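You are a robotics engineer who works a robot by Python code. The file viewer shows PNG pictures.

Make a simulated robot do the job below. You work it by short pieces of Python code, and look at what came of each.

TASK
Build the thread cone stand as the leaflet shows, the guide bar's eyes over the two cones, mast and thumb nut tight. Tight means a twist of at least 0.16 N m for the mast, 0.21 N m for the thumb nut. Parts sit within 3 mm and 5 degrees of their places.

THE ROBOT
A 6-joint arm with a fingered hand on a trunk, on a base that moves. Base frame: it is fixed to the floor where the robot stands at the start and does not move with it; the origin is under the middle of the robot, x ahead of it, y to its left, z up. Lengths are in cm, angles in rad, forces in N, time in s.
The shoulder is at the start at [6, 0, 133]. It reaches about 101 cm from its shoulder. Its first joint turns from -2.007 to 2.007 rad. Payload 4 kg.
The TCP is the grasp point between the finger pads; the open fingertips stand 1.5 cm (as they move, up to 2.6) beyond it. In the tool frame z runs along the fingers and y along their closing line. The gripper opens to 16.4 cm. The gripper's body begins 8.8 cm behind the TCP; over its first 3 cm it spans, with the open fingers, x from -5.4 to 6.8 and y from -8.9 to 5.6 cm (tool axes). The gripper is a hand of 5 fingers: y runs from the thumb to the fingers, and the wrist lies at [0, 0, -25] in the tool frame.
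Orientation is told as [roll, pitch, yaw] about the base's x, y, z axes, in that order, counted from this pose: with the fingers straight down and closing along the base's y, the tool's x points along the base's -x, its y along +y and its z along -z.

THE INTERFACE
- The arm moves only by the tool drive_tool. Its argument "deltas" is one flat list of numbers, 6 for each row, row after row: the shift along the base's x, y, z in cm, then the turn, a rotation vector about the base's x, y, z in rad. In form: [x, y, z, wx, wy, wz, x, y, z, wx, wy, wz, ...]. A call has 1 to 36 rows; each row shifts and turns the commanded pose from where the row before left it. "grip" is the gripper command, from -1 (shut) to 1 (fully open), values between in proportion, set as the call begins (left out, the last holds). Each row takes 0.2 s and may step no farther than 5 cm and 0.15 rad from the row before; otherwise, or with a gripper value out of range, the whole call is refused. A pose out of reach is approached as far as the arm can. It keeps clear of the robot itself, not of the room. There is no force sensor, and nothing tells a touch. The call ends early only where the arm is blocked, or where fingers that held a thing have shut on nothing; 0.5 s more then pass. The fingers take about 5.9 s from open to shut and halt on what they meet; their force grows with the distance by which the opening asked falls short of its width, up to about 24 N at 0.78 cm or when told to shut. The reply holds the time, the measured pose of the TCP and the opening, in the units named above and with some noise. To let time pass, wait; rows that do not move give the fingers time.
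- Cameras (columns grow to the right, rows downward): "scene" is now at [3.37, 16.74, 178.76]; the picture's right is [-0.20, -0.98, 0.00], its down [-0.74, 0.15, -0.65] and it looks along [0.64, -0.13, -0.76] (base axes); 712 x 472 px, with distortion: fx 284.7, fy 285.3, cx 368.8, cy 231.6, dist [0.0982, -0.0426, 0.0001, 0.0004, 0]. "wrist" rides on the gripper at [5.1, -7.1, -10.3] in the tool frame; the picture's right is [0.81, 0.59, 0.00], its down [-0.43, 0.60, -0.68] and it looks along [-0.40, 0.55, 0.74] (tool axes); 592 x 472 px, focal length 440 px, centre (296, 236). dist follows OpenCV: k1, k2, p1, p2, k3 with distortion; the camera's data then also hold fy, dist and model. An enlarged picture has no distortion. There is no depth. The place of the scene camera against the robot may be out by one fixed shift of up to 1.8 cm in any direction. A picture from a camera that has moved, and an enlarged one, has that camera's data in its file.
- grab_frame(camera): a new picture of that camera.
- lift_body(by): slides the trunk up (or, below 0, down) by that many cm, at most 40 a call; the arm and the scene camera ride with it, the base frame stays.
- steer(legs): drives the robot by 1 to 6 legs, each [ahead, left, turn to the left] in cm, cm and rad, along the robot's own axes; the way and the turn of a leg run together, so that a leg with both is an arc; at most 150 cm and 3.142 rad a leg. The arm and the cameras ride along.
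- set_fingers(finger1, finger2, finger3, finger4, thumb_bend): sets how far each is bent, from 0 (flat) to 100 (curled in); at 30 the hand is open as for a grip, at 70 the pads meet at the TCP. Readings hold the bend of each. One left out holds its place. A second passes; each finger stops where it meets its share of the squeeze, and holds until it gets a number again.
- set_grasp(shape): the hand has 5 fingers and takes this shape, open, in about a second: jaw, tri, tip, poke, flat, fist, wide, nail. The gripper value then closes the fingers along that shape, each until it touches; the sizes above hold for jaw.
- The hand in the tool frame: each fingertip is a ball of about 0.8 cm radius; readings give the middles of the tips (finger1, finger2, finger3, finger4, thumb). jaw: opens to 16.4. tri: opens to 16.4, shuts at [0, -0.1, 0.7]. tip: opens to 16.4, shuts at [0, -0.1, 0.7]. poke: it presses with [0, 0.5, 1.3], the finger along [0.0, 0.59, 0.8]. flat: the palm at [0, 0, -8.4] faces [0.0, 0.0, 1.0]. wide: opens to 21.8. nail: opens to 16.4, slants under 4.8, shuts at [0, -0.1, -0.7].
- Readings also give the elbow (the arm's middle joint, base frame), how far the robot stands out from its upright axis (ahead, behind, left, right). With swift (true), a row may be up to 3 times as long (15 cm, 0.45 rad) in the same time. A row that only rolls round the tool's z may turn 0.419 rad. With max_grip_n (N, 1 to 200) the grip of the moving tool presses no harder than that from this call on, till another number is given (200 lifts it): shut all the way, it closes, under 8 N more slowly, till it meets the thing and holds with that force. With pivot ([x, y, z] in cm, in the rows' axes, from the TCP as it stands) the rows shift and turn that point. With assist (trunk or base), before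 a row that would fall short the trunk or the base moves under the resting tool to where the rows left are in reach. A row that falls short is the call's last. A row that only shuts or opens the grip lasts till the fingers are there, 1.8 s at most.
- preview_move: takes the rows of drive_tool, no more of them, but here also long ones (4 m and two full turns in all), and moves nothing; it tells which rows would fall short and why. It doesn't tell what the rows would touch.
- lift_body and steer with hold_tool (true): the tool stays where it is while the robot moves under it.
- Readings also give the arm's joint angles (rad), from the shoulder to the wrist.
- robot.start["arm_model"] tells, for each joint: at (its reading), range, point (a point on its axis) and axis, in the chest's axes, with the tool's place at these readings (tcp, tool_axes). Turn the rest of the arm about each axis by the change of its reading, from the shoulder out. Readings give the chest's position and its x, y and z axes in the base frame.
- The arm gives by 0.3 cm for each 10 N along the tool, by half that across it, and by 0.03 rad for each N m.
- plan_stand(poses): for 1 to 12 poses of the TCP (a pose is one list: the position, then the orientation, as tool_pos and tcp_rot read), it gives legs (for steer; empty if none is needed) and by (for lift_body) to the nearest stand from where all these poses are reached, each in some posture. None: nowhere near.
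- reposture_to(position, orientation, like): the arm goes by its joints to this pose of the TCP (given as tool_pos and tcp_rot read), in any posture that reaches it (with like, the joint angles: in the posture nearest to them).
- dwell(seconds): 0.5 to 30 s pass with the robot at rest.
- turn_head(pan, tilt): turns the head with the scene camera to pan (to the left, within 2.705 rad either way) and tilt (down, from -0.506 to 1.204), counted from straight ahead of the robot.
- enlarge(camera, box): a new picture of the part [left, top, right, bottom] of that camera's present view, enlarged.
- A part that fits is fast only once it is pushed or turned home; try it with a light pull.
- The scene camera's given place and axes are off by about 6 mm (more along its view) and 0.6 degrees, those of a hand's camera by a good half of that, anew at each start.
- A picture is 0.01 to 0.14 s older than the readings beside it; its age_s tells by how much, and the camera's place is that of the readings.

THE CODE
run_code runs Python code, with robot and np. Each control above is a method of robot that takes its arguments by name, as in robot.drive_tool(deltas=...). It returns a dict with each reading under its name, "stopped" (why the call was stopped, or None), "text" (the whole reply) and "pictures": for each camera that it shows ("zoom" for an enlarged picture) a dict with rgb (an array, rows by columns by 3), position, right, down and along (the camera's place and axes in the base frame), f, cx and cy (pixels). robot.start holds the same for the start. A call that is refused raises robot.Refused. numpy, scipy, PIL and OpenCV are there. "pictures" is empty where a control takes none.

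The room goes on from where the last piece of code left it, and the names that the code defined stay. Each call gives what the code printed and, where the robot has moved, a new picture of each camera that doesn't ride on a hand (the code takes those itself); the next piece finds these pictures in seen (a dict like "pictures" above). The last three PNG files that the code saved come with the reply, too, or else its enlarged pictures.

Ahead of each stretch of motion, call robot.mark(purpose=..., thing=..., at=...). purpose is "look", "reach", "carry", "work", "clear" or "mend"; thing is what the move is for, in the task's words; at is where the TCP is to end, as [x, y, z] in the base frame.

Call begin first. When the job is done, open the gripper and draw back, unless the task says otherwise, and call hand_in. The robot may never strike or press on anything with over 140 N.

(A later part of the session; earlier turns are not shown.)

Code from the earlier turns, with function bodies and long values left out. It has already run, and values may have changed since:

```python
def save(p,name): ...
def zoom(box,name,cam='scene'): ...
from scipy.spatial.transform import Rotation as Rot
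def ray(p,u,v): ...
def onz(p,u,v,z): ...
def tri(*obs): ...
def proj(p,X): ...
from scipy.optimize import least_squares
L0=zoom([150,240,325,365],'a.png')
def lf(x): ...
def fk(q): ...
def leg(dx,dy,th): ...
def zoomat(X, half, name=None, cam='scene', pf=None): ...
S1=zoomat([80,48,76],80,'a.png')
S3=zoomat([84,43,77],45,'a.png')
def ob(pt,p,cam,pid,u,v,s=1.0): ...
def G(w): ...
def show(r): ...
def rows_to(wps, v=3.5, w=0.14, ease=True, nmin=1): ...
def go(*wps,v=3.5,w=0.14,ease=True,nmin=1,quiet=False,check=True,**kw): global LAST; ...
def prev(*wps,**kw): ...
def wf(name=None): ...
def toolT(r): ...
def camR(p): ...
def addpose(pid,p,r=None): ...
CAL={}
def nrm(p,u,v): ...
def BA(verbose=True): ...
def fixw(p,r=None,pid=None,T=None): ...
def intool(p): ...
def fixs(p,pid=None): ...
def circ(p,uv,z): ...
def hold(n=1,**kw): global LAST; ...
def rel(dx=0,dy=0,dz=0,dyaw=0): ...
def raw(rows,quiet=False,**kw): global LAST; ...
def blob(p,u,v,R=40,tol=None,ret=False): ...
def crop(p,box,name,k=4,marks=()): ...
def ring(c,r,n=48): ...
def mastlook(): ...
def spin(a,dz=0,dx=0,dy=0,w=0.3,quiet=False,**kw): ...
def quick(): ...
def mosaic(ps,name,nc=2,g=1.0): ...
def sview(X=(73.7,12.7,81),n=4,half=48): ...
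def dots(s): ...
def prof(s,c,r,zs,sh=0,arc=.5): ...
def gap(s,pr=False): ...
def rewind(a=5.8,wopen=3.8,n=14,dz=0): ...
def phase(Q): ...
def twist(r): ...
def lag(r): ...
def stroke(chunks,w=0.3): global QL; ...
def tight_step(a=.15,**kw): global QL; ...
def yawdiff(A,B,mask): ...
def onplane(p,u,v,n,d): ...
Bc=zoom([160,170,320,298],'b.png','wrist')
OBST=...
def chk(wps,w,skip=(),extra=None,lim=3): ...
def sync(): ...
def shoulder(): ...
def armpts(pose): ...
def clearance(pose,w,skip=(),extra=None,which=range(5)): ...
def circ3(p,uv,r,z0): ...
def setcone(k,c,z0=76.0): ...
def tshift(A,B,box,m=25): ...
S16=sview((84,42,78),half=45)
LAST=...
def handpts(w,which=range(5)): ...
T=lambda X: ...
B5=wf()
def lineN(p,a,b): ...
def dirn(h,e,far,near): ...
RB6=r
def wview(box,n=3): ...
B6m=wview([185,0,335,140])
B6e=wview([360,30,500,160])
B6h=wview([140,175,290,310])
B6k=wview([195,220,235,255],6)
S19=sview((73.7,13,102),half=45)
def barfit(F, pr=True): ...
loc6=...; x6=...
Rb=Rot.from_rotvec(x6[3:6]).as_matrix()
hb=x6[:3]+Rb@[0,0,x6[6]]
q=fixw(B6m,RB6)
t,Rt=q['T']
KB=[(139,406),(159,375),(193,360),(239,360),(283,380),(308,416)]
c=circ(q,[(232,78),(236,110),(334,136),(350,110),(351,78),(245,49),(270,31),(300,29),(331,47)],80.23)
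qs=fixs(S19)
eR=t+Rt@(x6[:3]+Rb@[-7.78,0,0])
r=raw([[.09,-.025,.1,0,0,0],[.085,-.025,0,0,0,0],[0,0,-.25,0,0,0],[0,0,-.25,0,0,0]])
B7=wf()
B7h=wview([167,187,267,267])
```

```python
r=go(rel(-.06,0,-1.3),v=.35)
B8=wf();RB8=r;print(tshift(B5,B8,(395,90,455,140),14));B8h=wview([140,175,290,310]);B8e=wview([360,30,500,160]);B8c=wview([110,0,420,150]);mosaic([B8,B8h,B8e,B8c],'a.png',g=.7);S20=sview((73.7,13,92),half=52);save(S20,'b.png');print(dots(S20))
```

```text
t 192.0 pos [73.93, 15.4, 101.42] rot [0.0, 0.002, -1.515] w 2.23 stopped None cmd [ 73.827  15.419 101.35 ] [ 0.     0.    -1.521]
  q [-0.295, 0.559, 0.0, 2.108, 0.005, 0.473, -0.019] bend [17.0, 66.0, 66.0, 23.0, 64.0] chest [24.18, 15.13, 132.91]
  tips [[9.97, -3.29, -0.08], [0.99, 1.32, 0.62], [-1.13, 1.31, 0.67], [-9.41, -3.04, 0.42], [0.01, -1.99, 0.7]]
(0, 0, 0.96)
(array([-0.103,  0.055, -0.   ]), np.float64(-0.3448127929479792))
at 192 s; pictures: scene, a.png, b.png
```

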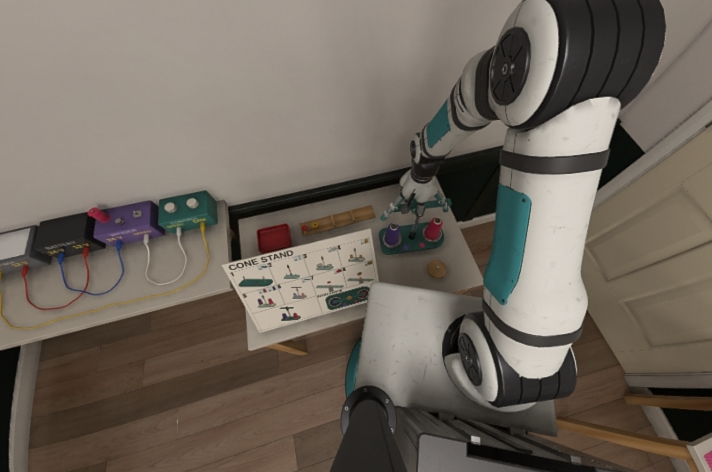

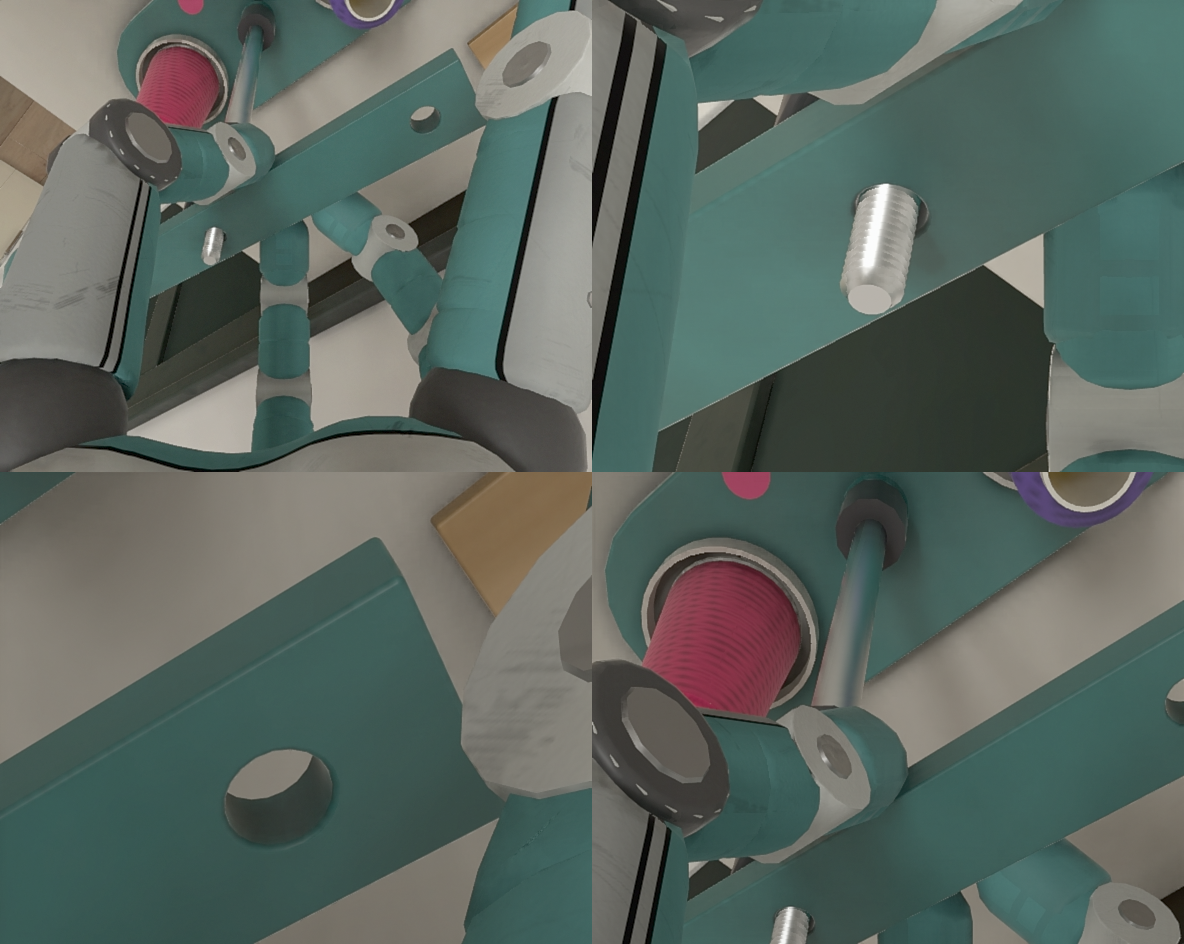

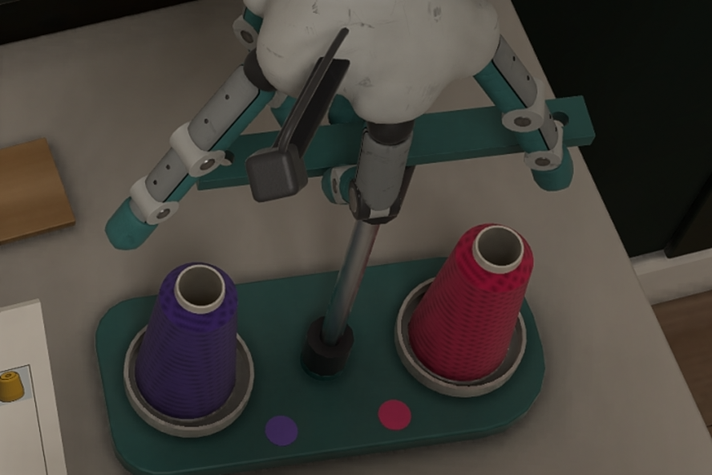

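```python
def ang(a,b): return round(float(np.degrees(np.arctan2(a[1]-b[1],a[0]-b[0]))),2)
qs=fixs(S20);a=onz(qs,200,286,88.55);b=onz(qs,499,246.5,88.55);print('cones',a,b,ang(a,b));print('bar',ang(onz(qs,197,181,101.1),onz(qs,595,133,101.1)))
q=fixw(B8c,RB8);t,Rt=q['T'];print(t,'base edge',ang(onz(q,585,3,77.2),onz(q,280,207,77.2)))
x8,loc8=barfit([(B8h,'ct',[(263,208),(272,192),(296,184),(325,193),(337,213),(328,234)]),(B8e,'et',[(224,333),(235,300),(262,282),(290,277),(315,283),(333,312),(320,350),(295,369),(265,374),(237,362)]),(B8e,'eb',[(227,320),(250,327),(280,320),(302,302),(312,281)]),(B8e,'ft',[(258,470),(497,346)]),(B8e,'nb',[(0,286),(372,67)]),(B8h,'ft',[(68,432),(392,265),(591,163)]),(B8h,'nb',[(105,173),(222,97)])])
Rb=Rot.from_rotvec(x8[3:6]).as_matrix();print('bar dir',ang(Rt@Rb[:,0],[0,0]),'hole',t+Rt@x8[:3])
for z in(-1,-1.1,-1.2,-1.3,-1.4): print(z,loc8(B8h,277.5,298,z))
```

```text
cones [73.363 20.592 88.55 ] [74.105  5.048 88.55 ] 92.73
bar 92.23
[ 73.942  15.463 101.431] base edge 91.81
[-2.869 -0.227  0.344 -0.003  0.019  0.013  0.765  1.103  0.37   0.411] rms 0.0112
bar dir 92.46 hole [ 73.874  12.587 101.084]
-1 [-0.195  0.119 -1.   ]
-1.1 [-0.11   0.051 -1.1  ]
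-1.2 [-0.025 -0.017 -1.2  ]
-1.3 [ 0.06  -0.085 -1.3  ]
-1.4 [ 0.145 -0.153 -1.4  ]
at 192 s; pictures: none, as the robot has not moved
```

```python
r=raw([[-.055,0,-.03,0,0,.017]],quiet=True)
robot.mark(purpose='clear',thing='guide bar',at=[74,16,105])
raw([[0]*6]*2,grip=G(3.8),quiet=True);B9=wf();show(LAST)
OBST['bar']=((73.7,12.7),100.4,101.2,1.2)
for i,s_ in enumerate(np.linspace(-8,8,9)): OBST['bar%d'%i]=((73.68-.05*s_,12.7+s_),100.4,101.2,1.3)
WS=onz(fixs(S3,'s1'),139.5,289.5,77.75);print(WS)
wp=[[73.9,15.6,104.5,-1.5],[78,27,104.5,-1.47],[81.5,46,95,-1.4],[WS[0],WS[1],82,-1.375]]
c=chk(wp,3.8,skip=['bar','bar4','bar5','bar6','knob','mstud']);prev(*wp,[WS[0],WS[1],78.1,-1.375]);print({k:round(v,1) for k,v in clearance([WS[0],WS[1],78.1,-1.375],3.8).items() if v<4})
save(B9,'a.png');q=fixs(S1,'s1')
for z in(78,79,80): print(z,[onz(q,u,v,z)[:2] for u,v in[(76,222),(214,196),(231,288),(90,318)]])
```

```text
t 194.3 pos [73.77, 15.45, 101.34] rot [-0.002, -0.001, -1.506] w 3.78 stopped None cmd [ 73.772  15.419 101.32 ] [ 0.     0.    -1.504]
  q [-0.295, 0.56, 0.0, 2.11, 0.002, 0.471, -0.024] bend [8.0, 61.0, 61.0, 0.0, 61.0] chest [24.18, 15.13, 132.91]
  tips [[10.92, -3.5, -0.77], [1.61, 2.16, 0.56], [-1.69, 2.24, 0.7], [-11.21, -3.6, -1.04], [0.02, -2.69, 0.67]]
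[81.562 53.723 77.75 ]
{'tray': (2.29, [81.6, 53.7, 82.0]), 'bar0': (1.56, [73.8, 15.4, 102.0]), 'bar1': (2.25, [73.8, 15.4, 102.0]), 'bar3': (1.91, [73.8, 15.4, 102.0]), 'bar7': (0.82, [73.8, 15.4, 102.0]), 'bar8': (1.8, [76.3, 21.6, 104.5]), 'leaf': (2.87, [73.8, 15.4, 102.0])}
18 rows every row is in reach
fingertips at the last pose, as now bent (base frame): [[76.0, 63.8, 79.0], [83.4, 55.7, 77.6], [84.1, 52.6, 77.5], [80.2, 42.0, 79.2], [78.9, 53.2, 77.5]]
{'tray': np.float64(-0.9)}
78 [array([82.62 , 71.585]), array([83.988, 59.789]), array([75.041, 58.17 ]), array([73.468, 69.808])]
79 [array([82.083, 71.204]), array([83.437, 59.527]), array([74.58 , 57.924]), array([73.023, 69.446])]
80 [array([81.546, 70.824]), array([82.886, 59.266]), array([74.119, 57.679]), array([72.578, 69.083])]
at 194 s; pictures: scene, a.png
```

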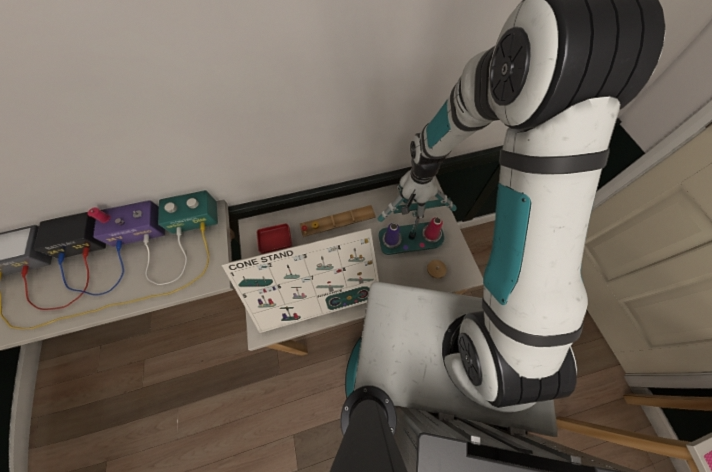

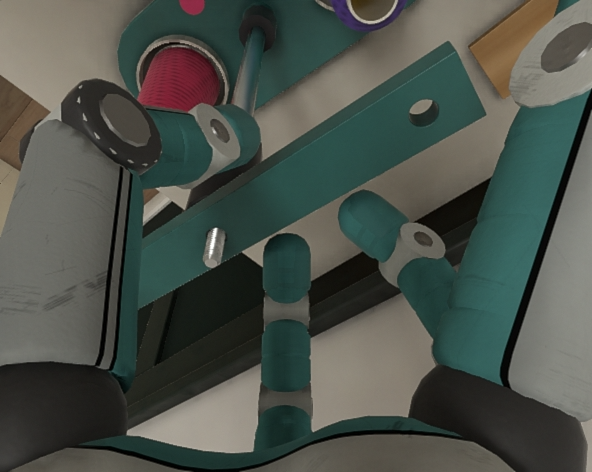

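```python
RB9=LAST;B9h=wview([140,175,290,310]);B9e=wview([360,30,500,160]);mosaic([B9h,B9e],'a.png',g=.7);S21=sview((73.7,13,92),half=52);save(S21,'b.png')
print('tray corner',tri((fixs(L0,'s0'),326,75),(fixs(S1,'s1'),213,197)))
```

```text
tray corner (array([83.573, 59.842, 78.47 ]), [0.11, 0.11])
at 194 s; pictures: a.png, b.png
```

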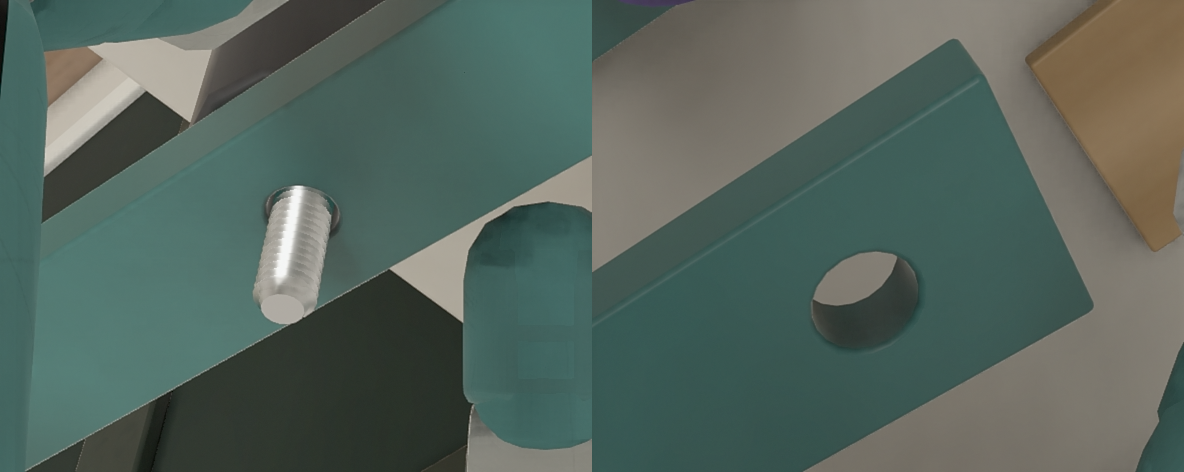

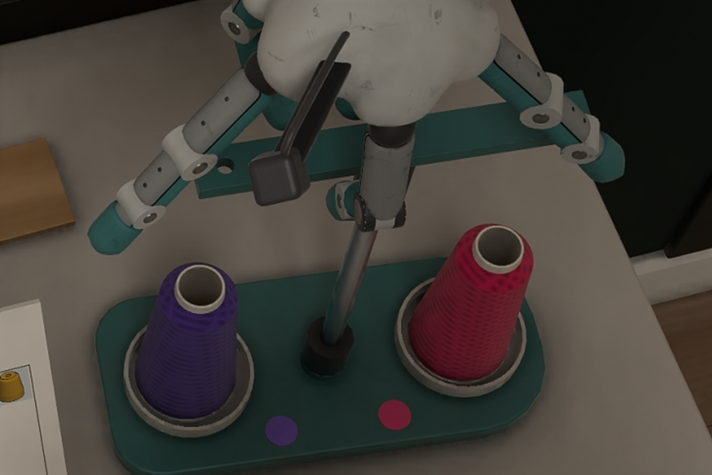

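```python
qs=fixs(S21);print('bar',ang(onz(qs,198,191,101.15),onz(qs,530,142,101.15)),ang(onz(qs,225,141,101.15),onz(qs,582,91,101.15)))
x9,loc9=barfit([(B9h,'ct',[(265,210),(274,194),(298,186),(327,195),(340,215),(331,237)]),(B9e,'et',[(219,309),(230,278),(257,257),(285,251),(310,259),(326,287),(315,321),(290,343),(260,350),(232,338)]),(B9e,'eb',[(221,300),(243,305),(273,297),(296,278),(305,257)]),(B9e,'ft',[(213,470),(497,311)]),(B9e,'nb',[(0,274),(357,41)]),(B9h,'ft',[(30,469),(390,268),(591,156)]),(B9h,'nb',[(44,221),(380,0)])])
t,Rt=fixw(B9,RB9)['T'];Rb=Rot.from_rotvec(x9[3:6]).as_matrix();print('bar dir',ang(Rt@Rb[:,0],[0,0]),'hole',t+Rt@x9[:3])
```

```text
bar 93.92 93.56
[-2.824 -0.231  0.272  0.009 -0.008 -0.004  0.736  1.096  0.374  0.406] rms 0.0101
bar dir 93.92 hole [ 73.75   12.612 101.093]
at 194 s; pictures: none, as the robot has not moved
```

```python
OBST.pop('tray')
for i,s_ in enumerate(np.linspace(0,1,10)): OBST['tray%d'%i]=((83.5-8.7*s_,59.9-1.55*s_),76,78.6,.5)
OBST['nut']=((82.43,49.47),76,77.9,1.5)
print({k:round(v,1) for k,v in clearance([WS[0],WS[1],78.2,-2.946],3.6).items() if v<2})
wp=[[73.8,15.5,104.5,-1.51],[79,24,105.2,-1.7],[83,44,96,-2.5],[81.8,53.3,86,-2.9],[WS[0],WS[1],81.5,-2.946]]
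c=chk(wp,3.8,skip=['bar','bar4','bar5','bar6','knob','mstud']);prev(*wp,[WS[0],WS[1],78.1,-2.946])
if c>.7:
    robot.mark(purpose='reach',thing='washer',at=[float(WS[0]),float(WS[1]),78.2])
    r=go(*wp,v=3.2,grip=G(3.5));V1=wf('a.png');RV1=r;V1z=wview([215,70,365,200]);save(V1z,'b.png');S22=sview((73.7,13,92),half=52);save(S22,'c.png')
```

```text
{'tray0': np.float64(2.0), 'tray1': np.float64(1.2), 'tray2': np.float64(0.5), 'tray3': np.float64(0.2), 'tray4': np.float64(0.4), 'tray5': np.float64(1.0), 'tray6': np.float64(1.8), 'nut': np.float64(0.2)}
{'bar0': (1.58, [73.8, 15.4, 102.0]), 'bar1': (2.27, [73.8, 15.4, 102.0]), 'bar3': (1.9, [73.8, 15.4, 102.0]), 'bar7': (0.82, [73.8, 15.4, 102.0]), 'bar8': (2.05, [81.2, 31.8, 103.3]), 'tray2': (2.7, [81.6, 53.7, 81.5]), 'tray3': (2.56, [81.6, 53.7, 81.5]), 'tray4': (2.65, [81.6, 53.7, 81.5]), 'tray5': (2.96, [81.6, 53.7, 81.5]), 'nut': (2.32, [81.6, 53.7, 81.5]), 'leaf': (2.88, [73.8, 15.4, 102.0])}
18 rows every row is in reach
fingertips at the last pose, as now bent (base frame): [[91.7, 59.3, 79.0], [83.6, 51.9, 77.6], [80.4, 51.3, 77.5], [69.9, 55.1, 79.2], [81.0, 56.4, 77.5]]
t 198.7 pos [81.51, 53.64, 81.56] rot [-0.001, -0.003, -2.948] w 3.58 stopped None cmd [81.562 53.723 81.5  ] [ 0.     0.    -2.946]
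  q [-0.913, 1.419, 0.0, 0.995, 0.003, 0.728, 2.035] bend [0.0, 62.0, 62.0, 0.0, 61.0] chest [24.26, 15.37, 132.97]
  tips [[11.22, -3.66, -0.96], [1.43, 1.93, 0.61], [-1.48, 2.08, 0.62], [-11.29, -3.74, -1.13], [0.04, -2.64, 0.71]]
at 199 s; pictures: scene, a.png, b.png, c.png
```

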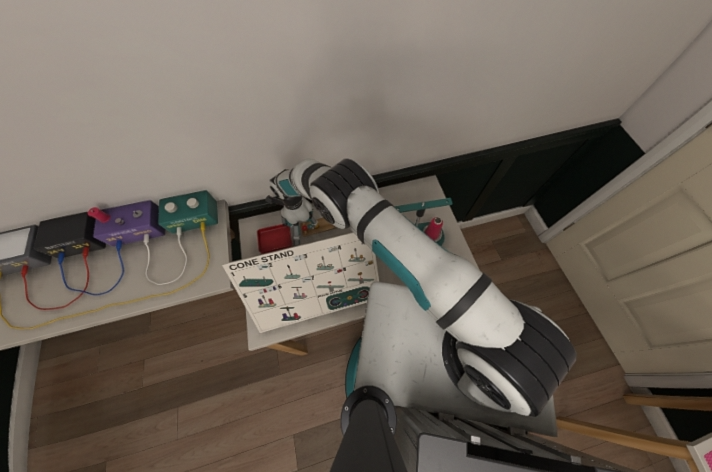

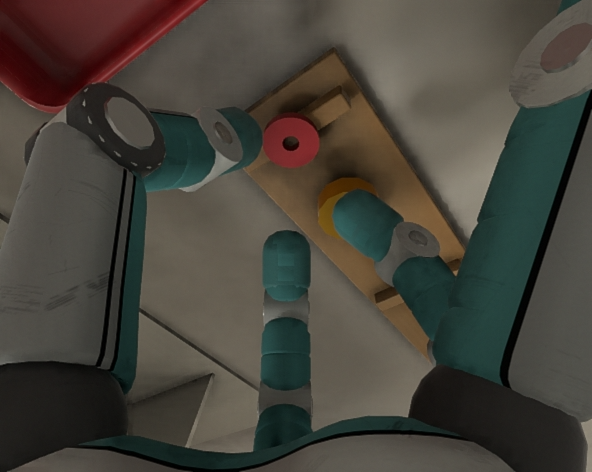

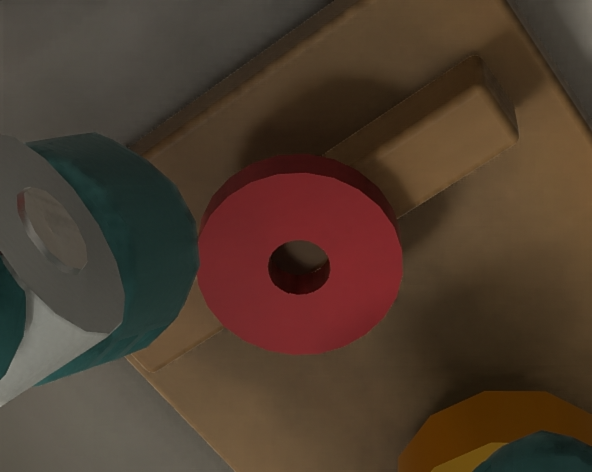

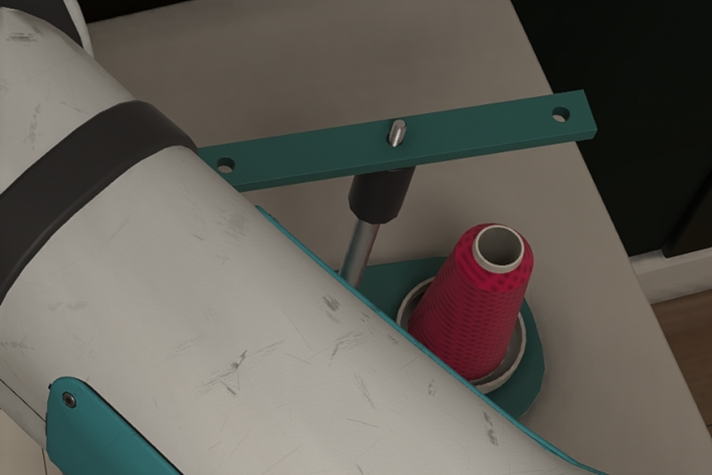

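```python
qs=fixs(S22);print('bar',ang(onz(qs,226,165.5,101.15),onz(qs,561,114,101.15)))
addpose('w22',V1,RV1);ob('wash',V1z,'w','w22',299.3,267,1.5);ob('wash',S3,'s','s1',139.5,289.5);
for k,u,v in(('wash',121.5,300.5),('nut',207,276),('barC',486,208),('eyeR',635,168.5)): ob(k,S16,'s','s16',u,v)
BA(False);q=fixw(V1z,pid='w22');t,Rt=q['T'];c=CAL['X']['wash'];print(c,t,CAL['X']['nut'])
WT=[(199,262),(225,200),(301,173),(375,200),(403,262),(375,325),(301,354.5),(225,325)];cw=circ(q,WT,c[2]);print(cw,'hole',circ(q,[(268,267),(299,240),(330.5,267),(299,294)],c[2]))
print('bottom',circ3(q,[(215,195),(255,163),(301,153),(345,163),(385,197)],cw[0][2],77.3))
print('rail',[(Rt.T@(onz(q,u,v,77.35)-t)).round(2) for u,v in[(485,85),(517,137),(398,220),(357,165)]])
qf=fixw(V1,pid='w22');print('tray',[(Rt.T@(onz(qf,u,v,78.5)-t)).round(2) for u,v in[(205,0),(105,80)]])
```

```text
bar 94.41
[81.616 53.696 77.704] [81.492 53.684 81.563] [82.434 49.48  77.91 ]
(array([81.629, 53.687,  1.086]), 0.016) hole (array([81.616, 53.69 ,  0.327]), 0.003)
bottom [81.547 53.545 76.962]
rail [array([ 2.73, -0.4 ,  4.21]), array([2.7 , 0.26, 4.21]), array([1.19, 0.34, 4.21]), array([ 1.2 , -0.43,  4.21])]
tray [array([ 1.2 , -5.63,  3.06]), array([-3.11, -5.81,  3.07])]
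at 199 s; pictures: none, as the robot has not moved
```

```python
d=np.array([c[0],c[1],78.15])-t;print(d)
r=go(rel(d[0],d[1],-1.4),rel(*d),v=.9);V2=wf();RV2=r;V2z=wview([215,125,365,245]);mosaic([V2,V2z],'a.png')
```

```text
[ 0.124  0.012 -3.413]
t 200.1 pos [81.64, 53.76, 78.08] rot [-0.001, -0.001, -2.946] w 3.58 stopped None cmd [81.686 53.735 78.087] [ 0.     0.    -2.946]
  q [-0.911, 1.52, 0.0, 0.89, 0.003, 0.731, 2.033] bend [0.0, 62.0, 62.0, 0.0, 61.0] chest [24.24, 15.36, 132.97]
  tips [[11.2, -3.72, -1.0], [1.43, 1.93, 0.61], [-1.48, 2.08, 0.62], [-11.29, -3.74, -1.13], [0.04, -2.64, 0.71]]
at 200 s; pictures: scene, a.png
```

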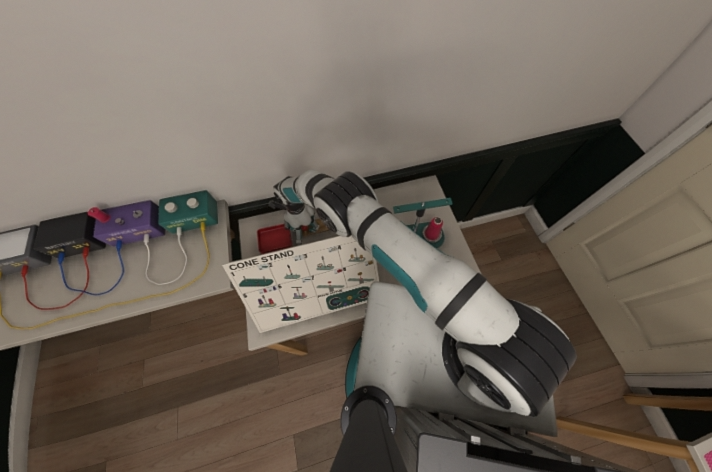

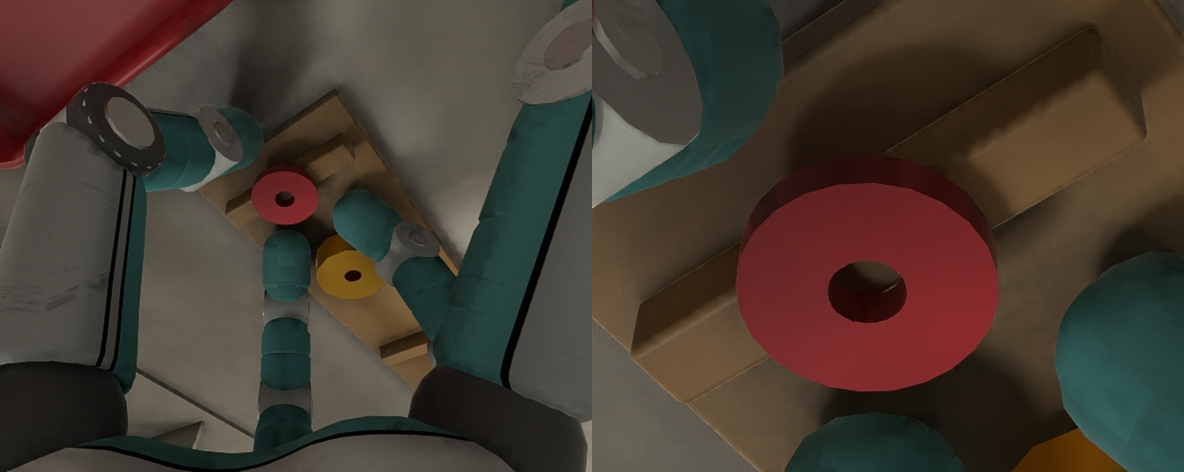

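```python
WT2=[(144,284),(178,219),(277,183),(372,219),(407,285),(372,355),(275,391.5),(180,355)]
cw2=circ3(intool(V2z),WT2,1.086,.4);print(cw2,onz(intool(V2z),275.5,291.5,.38))
addpose('w23',V2,RV2);ob('wash',V2z,'w','w23',275.5,291.5,1.5);ob('nut',V2,'w','w23',352.5,275.5,.6);BA(False);t,Rt=fixw(V2,pid='w23')['T'];w_=Rt.T@(CAL['X']['wash']-t);print(w_,CAL['X']['nut'])
if abs(w_[2]-.4)<.13:
    r=raw([[0]*6]*4,grip=-1,max_grip_n=5);V3=wf();V3z=wview([215,125,365,245])
    robot.mark(purpose='carry',thing='washer',at=[73.7,12.7,102.7])
    r=go(rel(dz=3.2),v=.8);V4=wf();V4z=wview([215,125,365,245]);mosaic([V3,V3z,V4,V4z],'a.png')
```

```text
[-0.058  0.     0.507] [ 0.006 -0.082  0.38 ]
[-0.027 -0.043  0.447] [82.442 49.481 77.855]
t 202.2 pos [81.66, 53.77, 78.09] rot [-0.001, -0.003, -2.948] w 1.84 stopped None cmd [81.686 53.735 78.087] [ 0.     0.    -2.946]
  q [-0.911, 1.52, 0.0, 0.888, 0.003, 0.733, 2.033] bend [16.0, 65.0, 65.0, 18.0, 66.0] chest [24.27, 15.37, 132.97]
  tips [[10.23, -3.3, -0.17], [1.07, 1.47, 0.7], [-0.99, 1.37, 0.72], [-10.05, -3.22, -0.14], [0.03, -1.53, 0.56]]
t 203.9 pos [81.66, 53.8, 81.42] rot [-0.001, -0.003, -2.948] w 1.82 stopped None cmd [81.686 53.735 81.287] [ 0.     0.    -2.946]
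  q [-0.911, 1.429, 0.0, 0.979, 0.003, 0.733, 2.033] bend [18.0, 66.0, 65.0, 18.0, 66.0] chest [24.27, 15.37, 132.96]
  tips [[10.0, -3.16, -0.03], [1.05, 1.39, 0.63], [-0.99, 1.37, 0.72], [-9.99, -3.19, 0.06], [0.0, -1.69, 0.72]]
at 204 s; pictures: scene, a.png
```

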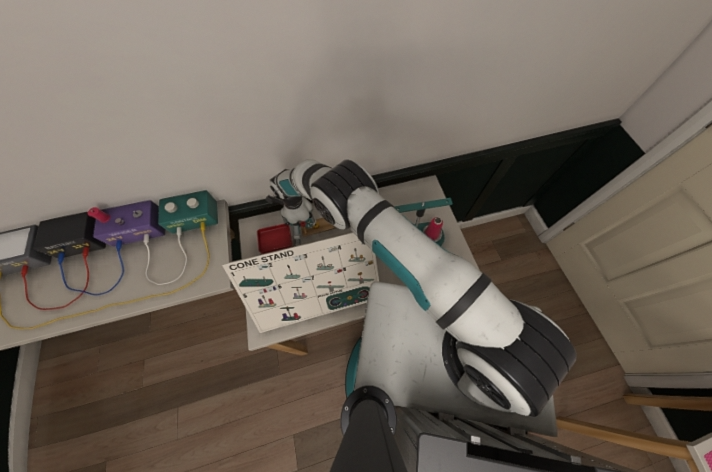

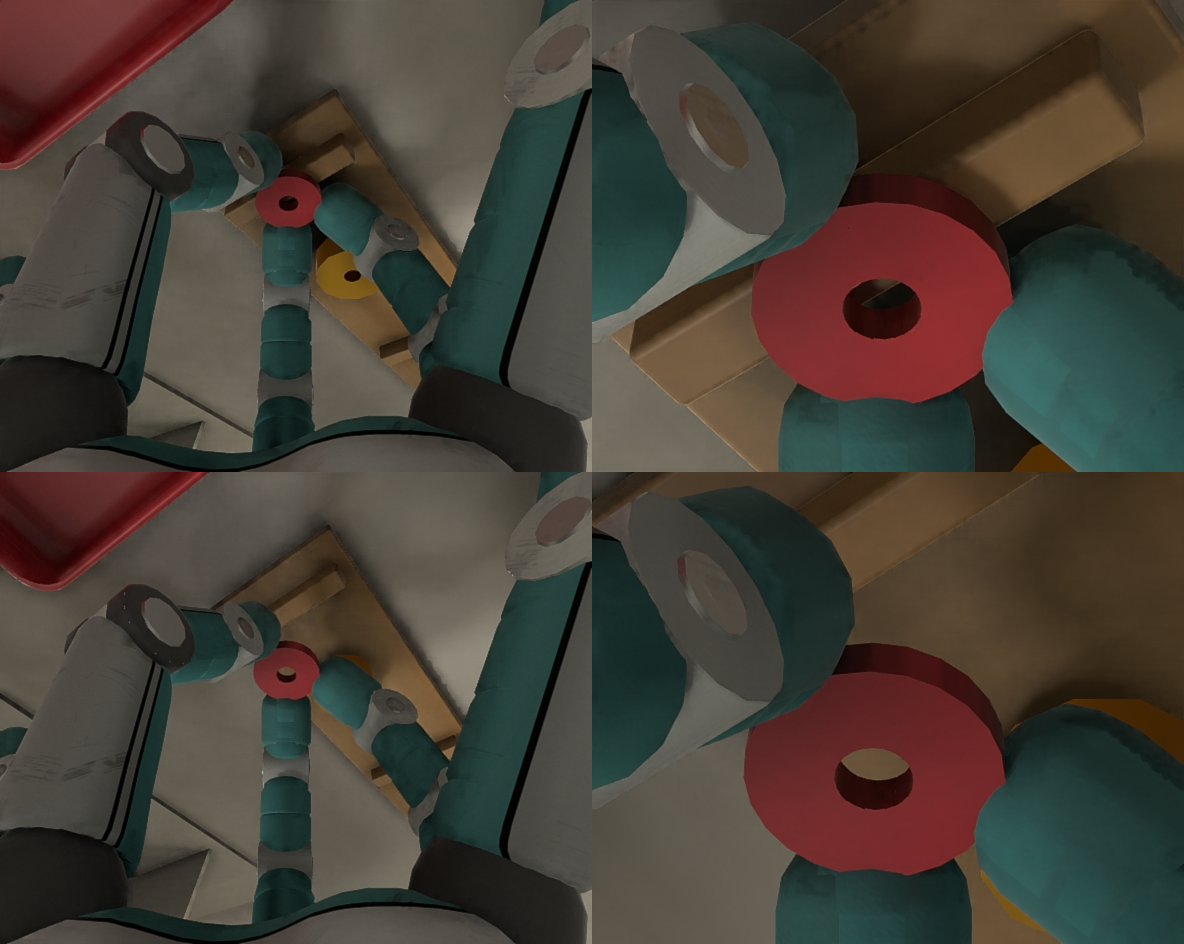

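```python
wp=[[82.2,50,88,-2.946],[82,34,103,-2.946],[77,19,106,-2.946],[73.7,12.75,105.5,-2.946]]
c=chk(wp,2)
if c>.7:
    r=go(*wp,v=3.2);V5=wf();RV5=r;V5z=wview([215,105,365,235]);mosaic([V5,V5z],'a.png',g=.8)
```

```text
{'mstud': (1.78, [74.4, 13.9, 105.7]), 'bar': (2.84, [73.7, 12.8, 105.5]), 'bar3': (2.8, [73.7, 12.8, 105.5]), 'bar4': (2.83, [73.7, 12.8, 105.5]), 'bar5': (2.8, [73.7, 12.8, 105.5]), 'bar6': (2.91, [73.7, 12.8, 105.5]), 'nut': (2.74, [81.7, 53.4, 81.9]), 'leaf': (2.76, [80.6, 27.7, 104.8])}
t 207.8 pos [73.83, 12.87, 105.77] rot [-0.002, -0.001, -2.948] w 1.83 stopped None cmd [ 73.7   12.75 105.5 ] [ 0.     0.    -2.946]
  q [-0.234, 0.456, 0.0, 2.124, 0.003, 0.562, 1.354] bend [18.0, 66.0, 65.0, 18.0, 66.0] chest [24.33, 15.0, 133.03]
  tips [[9.85, -3.24, 0.04], [1.05, 1.39, 0.63], [-0.94, 1.39, 0.61], [-9.97, -3.24, 0.03], [-0.03, -1.6, 0.7]]
at 208 s; pictures: scene, a.png
```

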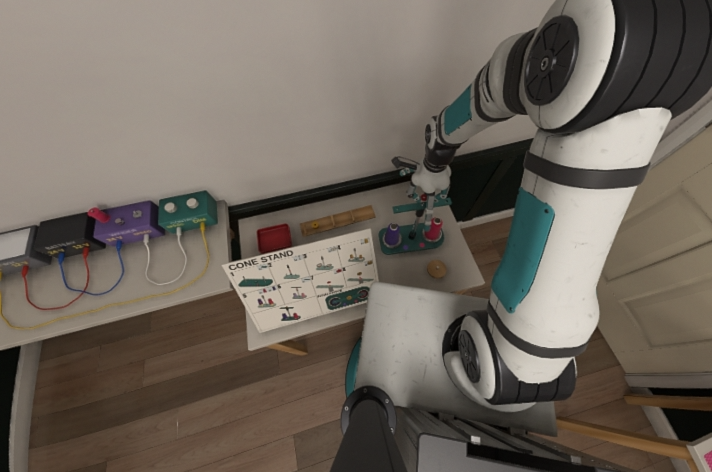

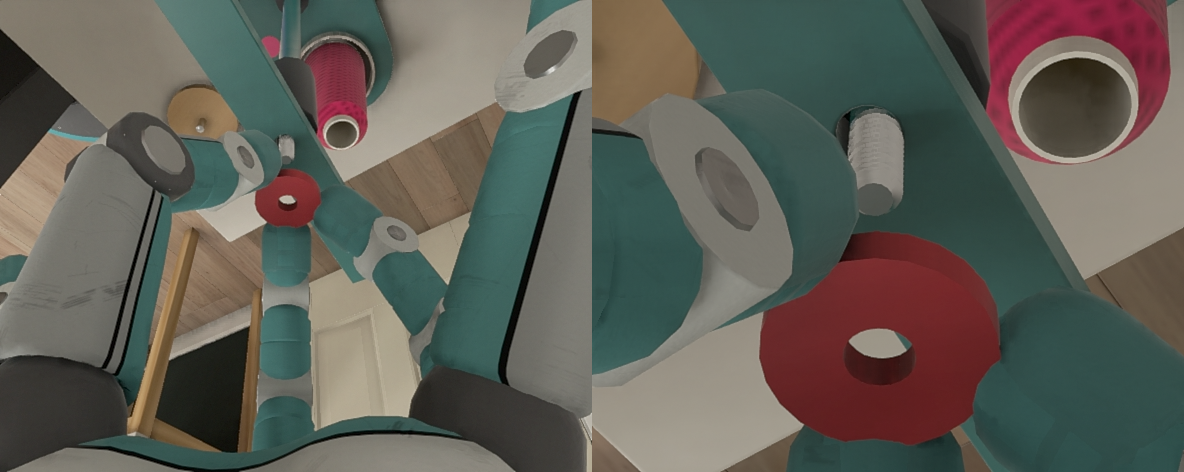

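```python
addpose('w24',V5,RV5);addpose('w25',B9,RB9);addpose('w26',B8,RB8)
ob('m2',Bc,'w','w13',438,417.5,2);ob('m2',B9h,'w','w25',282,309,1.5);ob('m2',B8h,'w','w26',277.5,298,1.5);ob('m2',V5z,'w','w24',283.5,199,1.5);BA(False)
M2_=CAL['X']['m2'];t,Rt=fixw(V5,pid='w24')['T'];st=Rt.T@(M2_-t);print(M2_,t,'stud in tool',st)
hw=onz(intool(V5z),287.5,356.5,.45);print('washer hole',hw,circ3(intool(V5z),[(168,350),(180,396),(206,423),(247,439),(288,258),(340,268),(380,295),(407,340)],1.08,.45))
print('hole bottom',circ(intool(V5z),[(258,342),(270,353),(290,358),(310,353),(320,345)],.87))
d=M2_-(t+Rt@[hw[0],hw[1],.87]);print(d)
r=go(rel(d[0],d[1],-.9),rel(d[0],d[1],d[2]+.3),v=.6);V6=wf();RV6=r;V6z=wview([215,105,365,235]);V6e=wview([190,0,400,168]);mosaic([V6,V6z,V6e],'a.png',g=.8)
```

```text
[ 73.681  12.649 102.522] [ 73.819  12.83  105.699] stud in tool [-0.165  0.156  3.177]
washer hole [-0.054  0.149  0.45 ] [-0.018  0.097  0.36 ]
hole bottom (array([-0.053,  0.171,  0.331]), 0.001)
[-0.111 -0.025 -2.307]
t 209.1 pos [73.52, 12.68, 103.76] rot [-0.001, -0.003, -2.948] w 1.83 stopped None cmd [ 73.589  12.725 103.493] [ 0.     0.    -2.946]
  q [-0.236, 0.503, 0.0, 2.124, 0.0, 0.518, 1.358] bend [18.0, 66.0, 65.0, 18.0, 66.0] chest [24.36, 15.01, 133.03]
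  tips [[9.85, -3.24, 0.04], [1.05, 1.39, 0.63], [-0.94, 1.39, 0.61], [-9.97, -3.24, 0.03], [-0.03, -1.6, 0.7]]
at 209 s; pictures: scene, a.png
```

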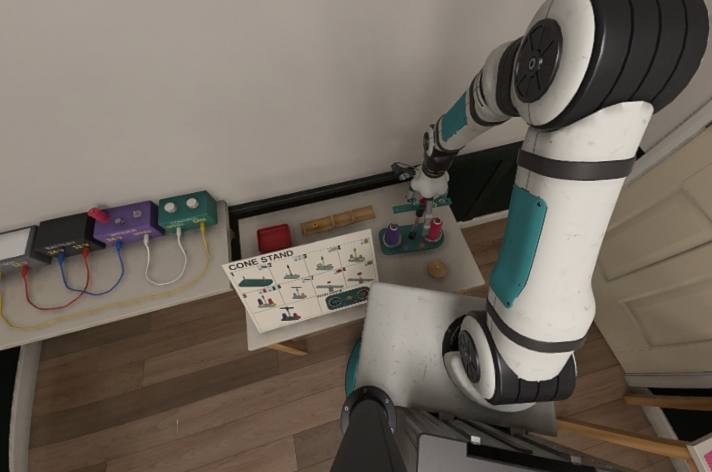

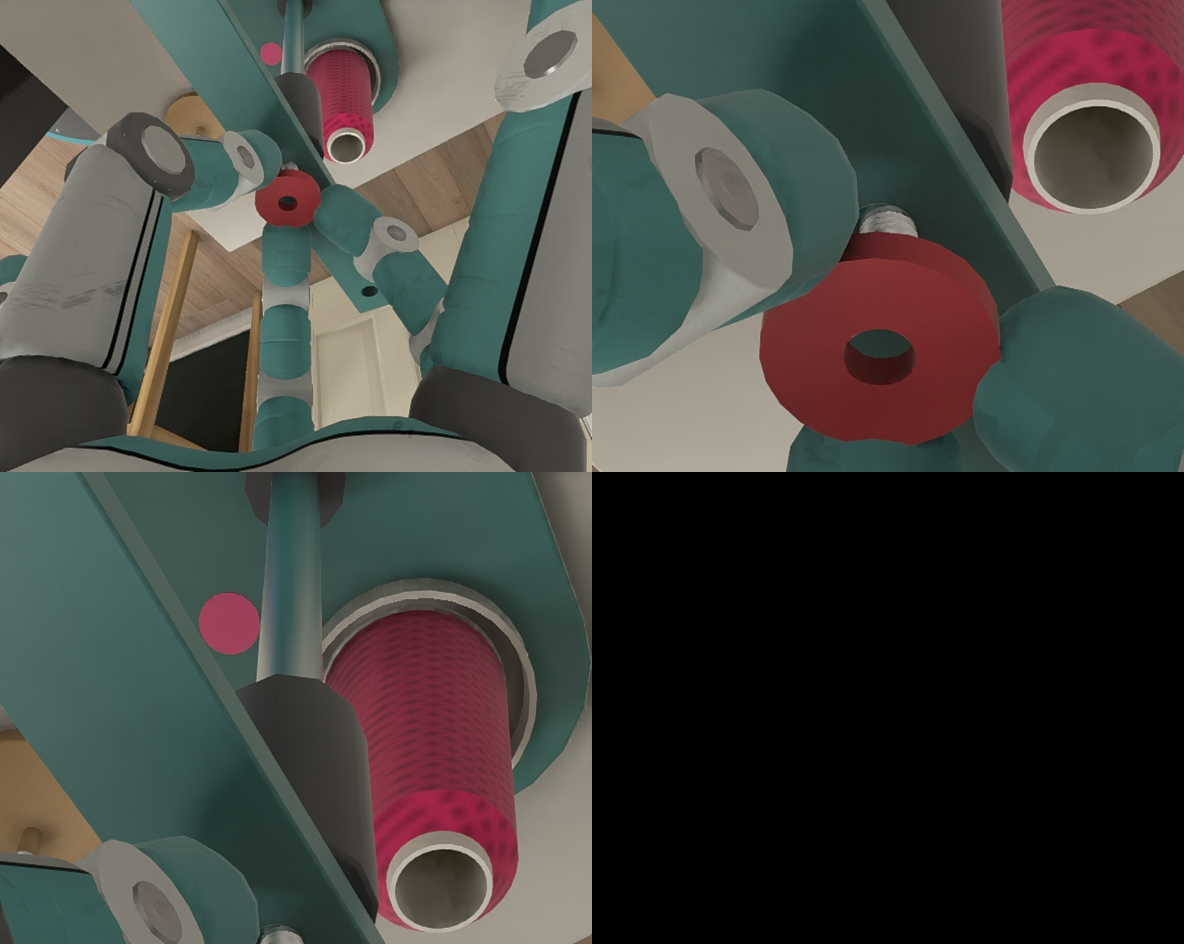

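```python
t6,Rt6=fixw(V6,RV6)['T'];zb6=t6[2]-101.27;zb5=t[2]-101.27;print(t6)
ER=np.array([.809,.588]);EA=np.array([-.588,.809]);la=lambda X:np.array([X[:2]@ER,X[:2]@EA])
e5=la(onz(intool(V5z),278,105,zb5));e6=la(onz(intool(V6z),292,202,zb6));s6=la(onz(intool(V6z),296.5,232,zb6));print('edge',e5,e6,'stud lat',s6,'stud5',la(st),'washer',la(hw))
off=np.array([s6[0],la(st)[1]+e6[1]-e5[1]])-la(hw);dt_=off[0]*ER+off[1]*EA;d=Rt6@[*dt_,0];print(off,d,M2_-(t6+Rt6@[hw[0],hw[1],.87]))
```

```text
[ 73.567  12.653 103.649]
edge [-0.119 -0.159] [ 0.061 -0.252] stud lat [0.103 0.098] stud5 [-0.041  0.223] washer [0.044 0.152]
[ 0.06  -0.022] [ 0.063 -0.005 -0.   ] [ 0.143  0.154 -0.257]
at 209 s; pictures: none, as the robot has not moved
```

```python
r=raw([[.06,.02,-.1,0,0,0],[0,0,-.17,0,0,0]]);V7=wf();RV7=r;V7z=wview([248,160,328,230]);mosaic([V7,V7z],'a.png',g=.7)
```

```text
t 209.8 pos [73.63, 12.81, 103.38] rot [-0.001, -0.003, -2.948] w 1.83 stopped None cmd [ 73.649  12.745 103.223] [ 0.     0.    -2.946]
  q [-0.234, 0.508, 0.0, 2.124, 0.0, 0.513, 1.358] bend [18.0, 66.0, 65.0, 18.0, 66.0] chest [24.36, 15.01, 133.03]
  tips [[9.85, -3.24, 0.04], [1.05, 1.39, 0.63], [-0.94, 1.39, 0.61], [-9.97, -3.24, 0.03], [-0.03, -1.6, 0.7]]
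at 210 s; pictures: scene, a.png
```

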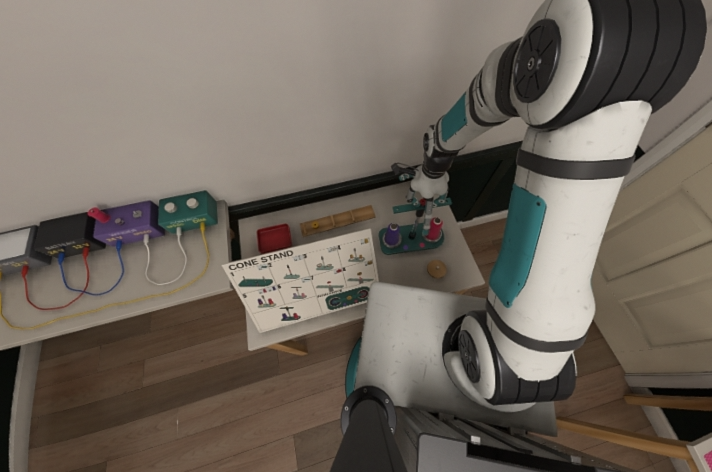

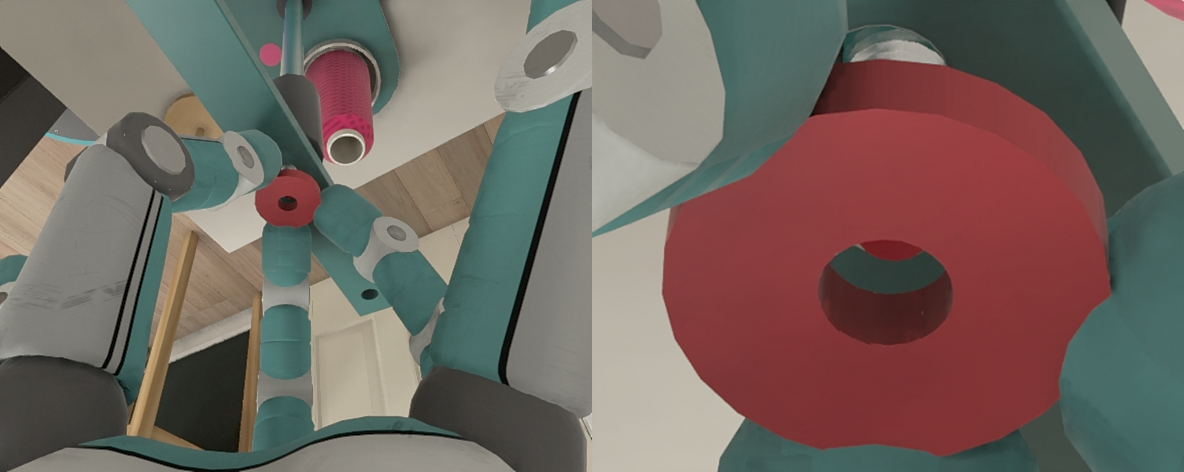

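```python
r=raw([[.025,.015,-.1,0,0,0],[0,0,-.15,0,0,0],[0,0,-.15,0,0,0]]);V8=wf();RV8=r;V8z=wview([248,160,328,230]);mosaic([V8,V8z],'a.png',g=.7)
```

```text
t 211.0 pos [73.75, 12.76, 102.97] rot [-0.001, -0.003, -2.948] w 1.8 stopped None cmd [ 73.674  12.76  102.823] [ 0.     0.    -2.946]
  q [-0.236, 0.522, 0.0, 2.119, 0.0, 0.504, 1.36] bend [20.0, 66.0, 69.0, 20.0, 66.0] chest [24.36, 15.01, 133.02]
  tips [[9.69, -3.28, 0.07], [0.99, 1.31, 0.59], [-0.83, 1.06, 0.46], [-9.85, -3.23, 0.1], [0.01, -1.18, 0.53]]
at 211 s; pictures: scene, a.png
```

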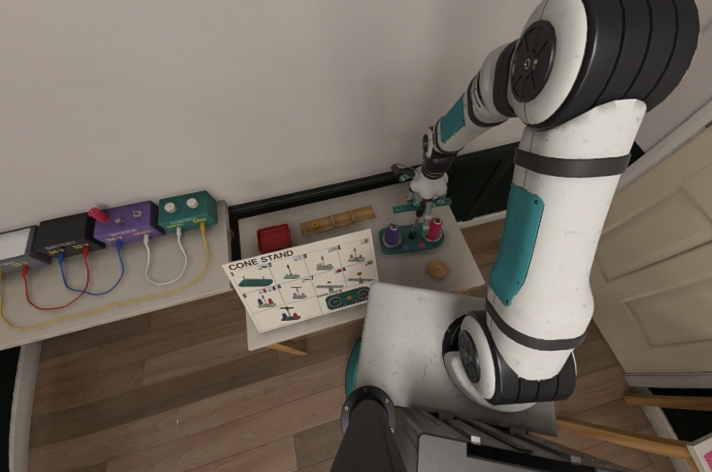

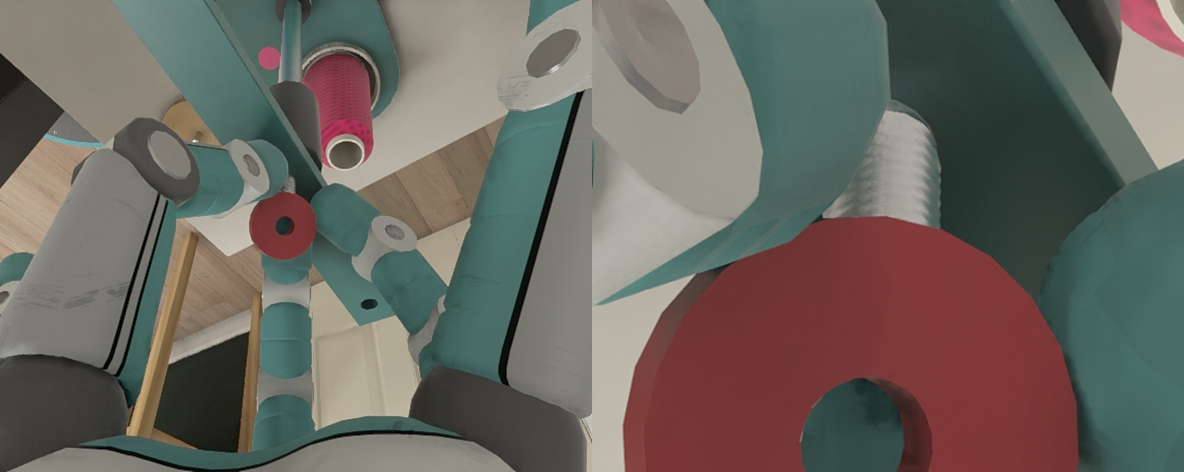

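```python
V8f=wf();V8a=wview([228,170,348,290]);crop(V8a,(0,0,592,472),'a.png',2);S23=sview((73.7,12.7,102),half=30);crop(S23,(0,0,712,472),'b.png',2);save(V8f,'c.png')
```

```text
at 211 s; pictures: a.png, b.png, c.png
```

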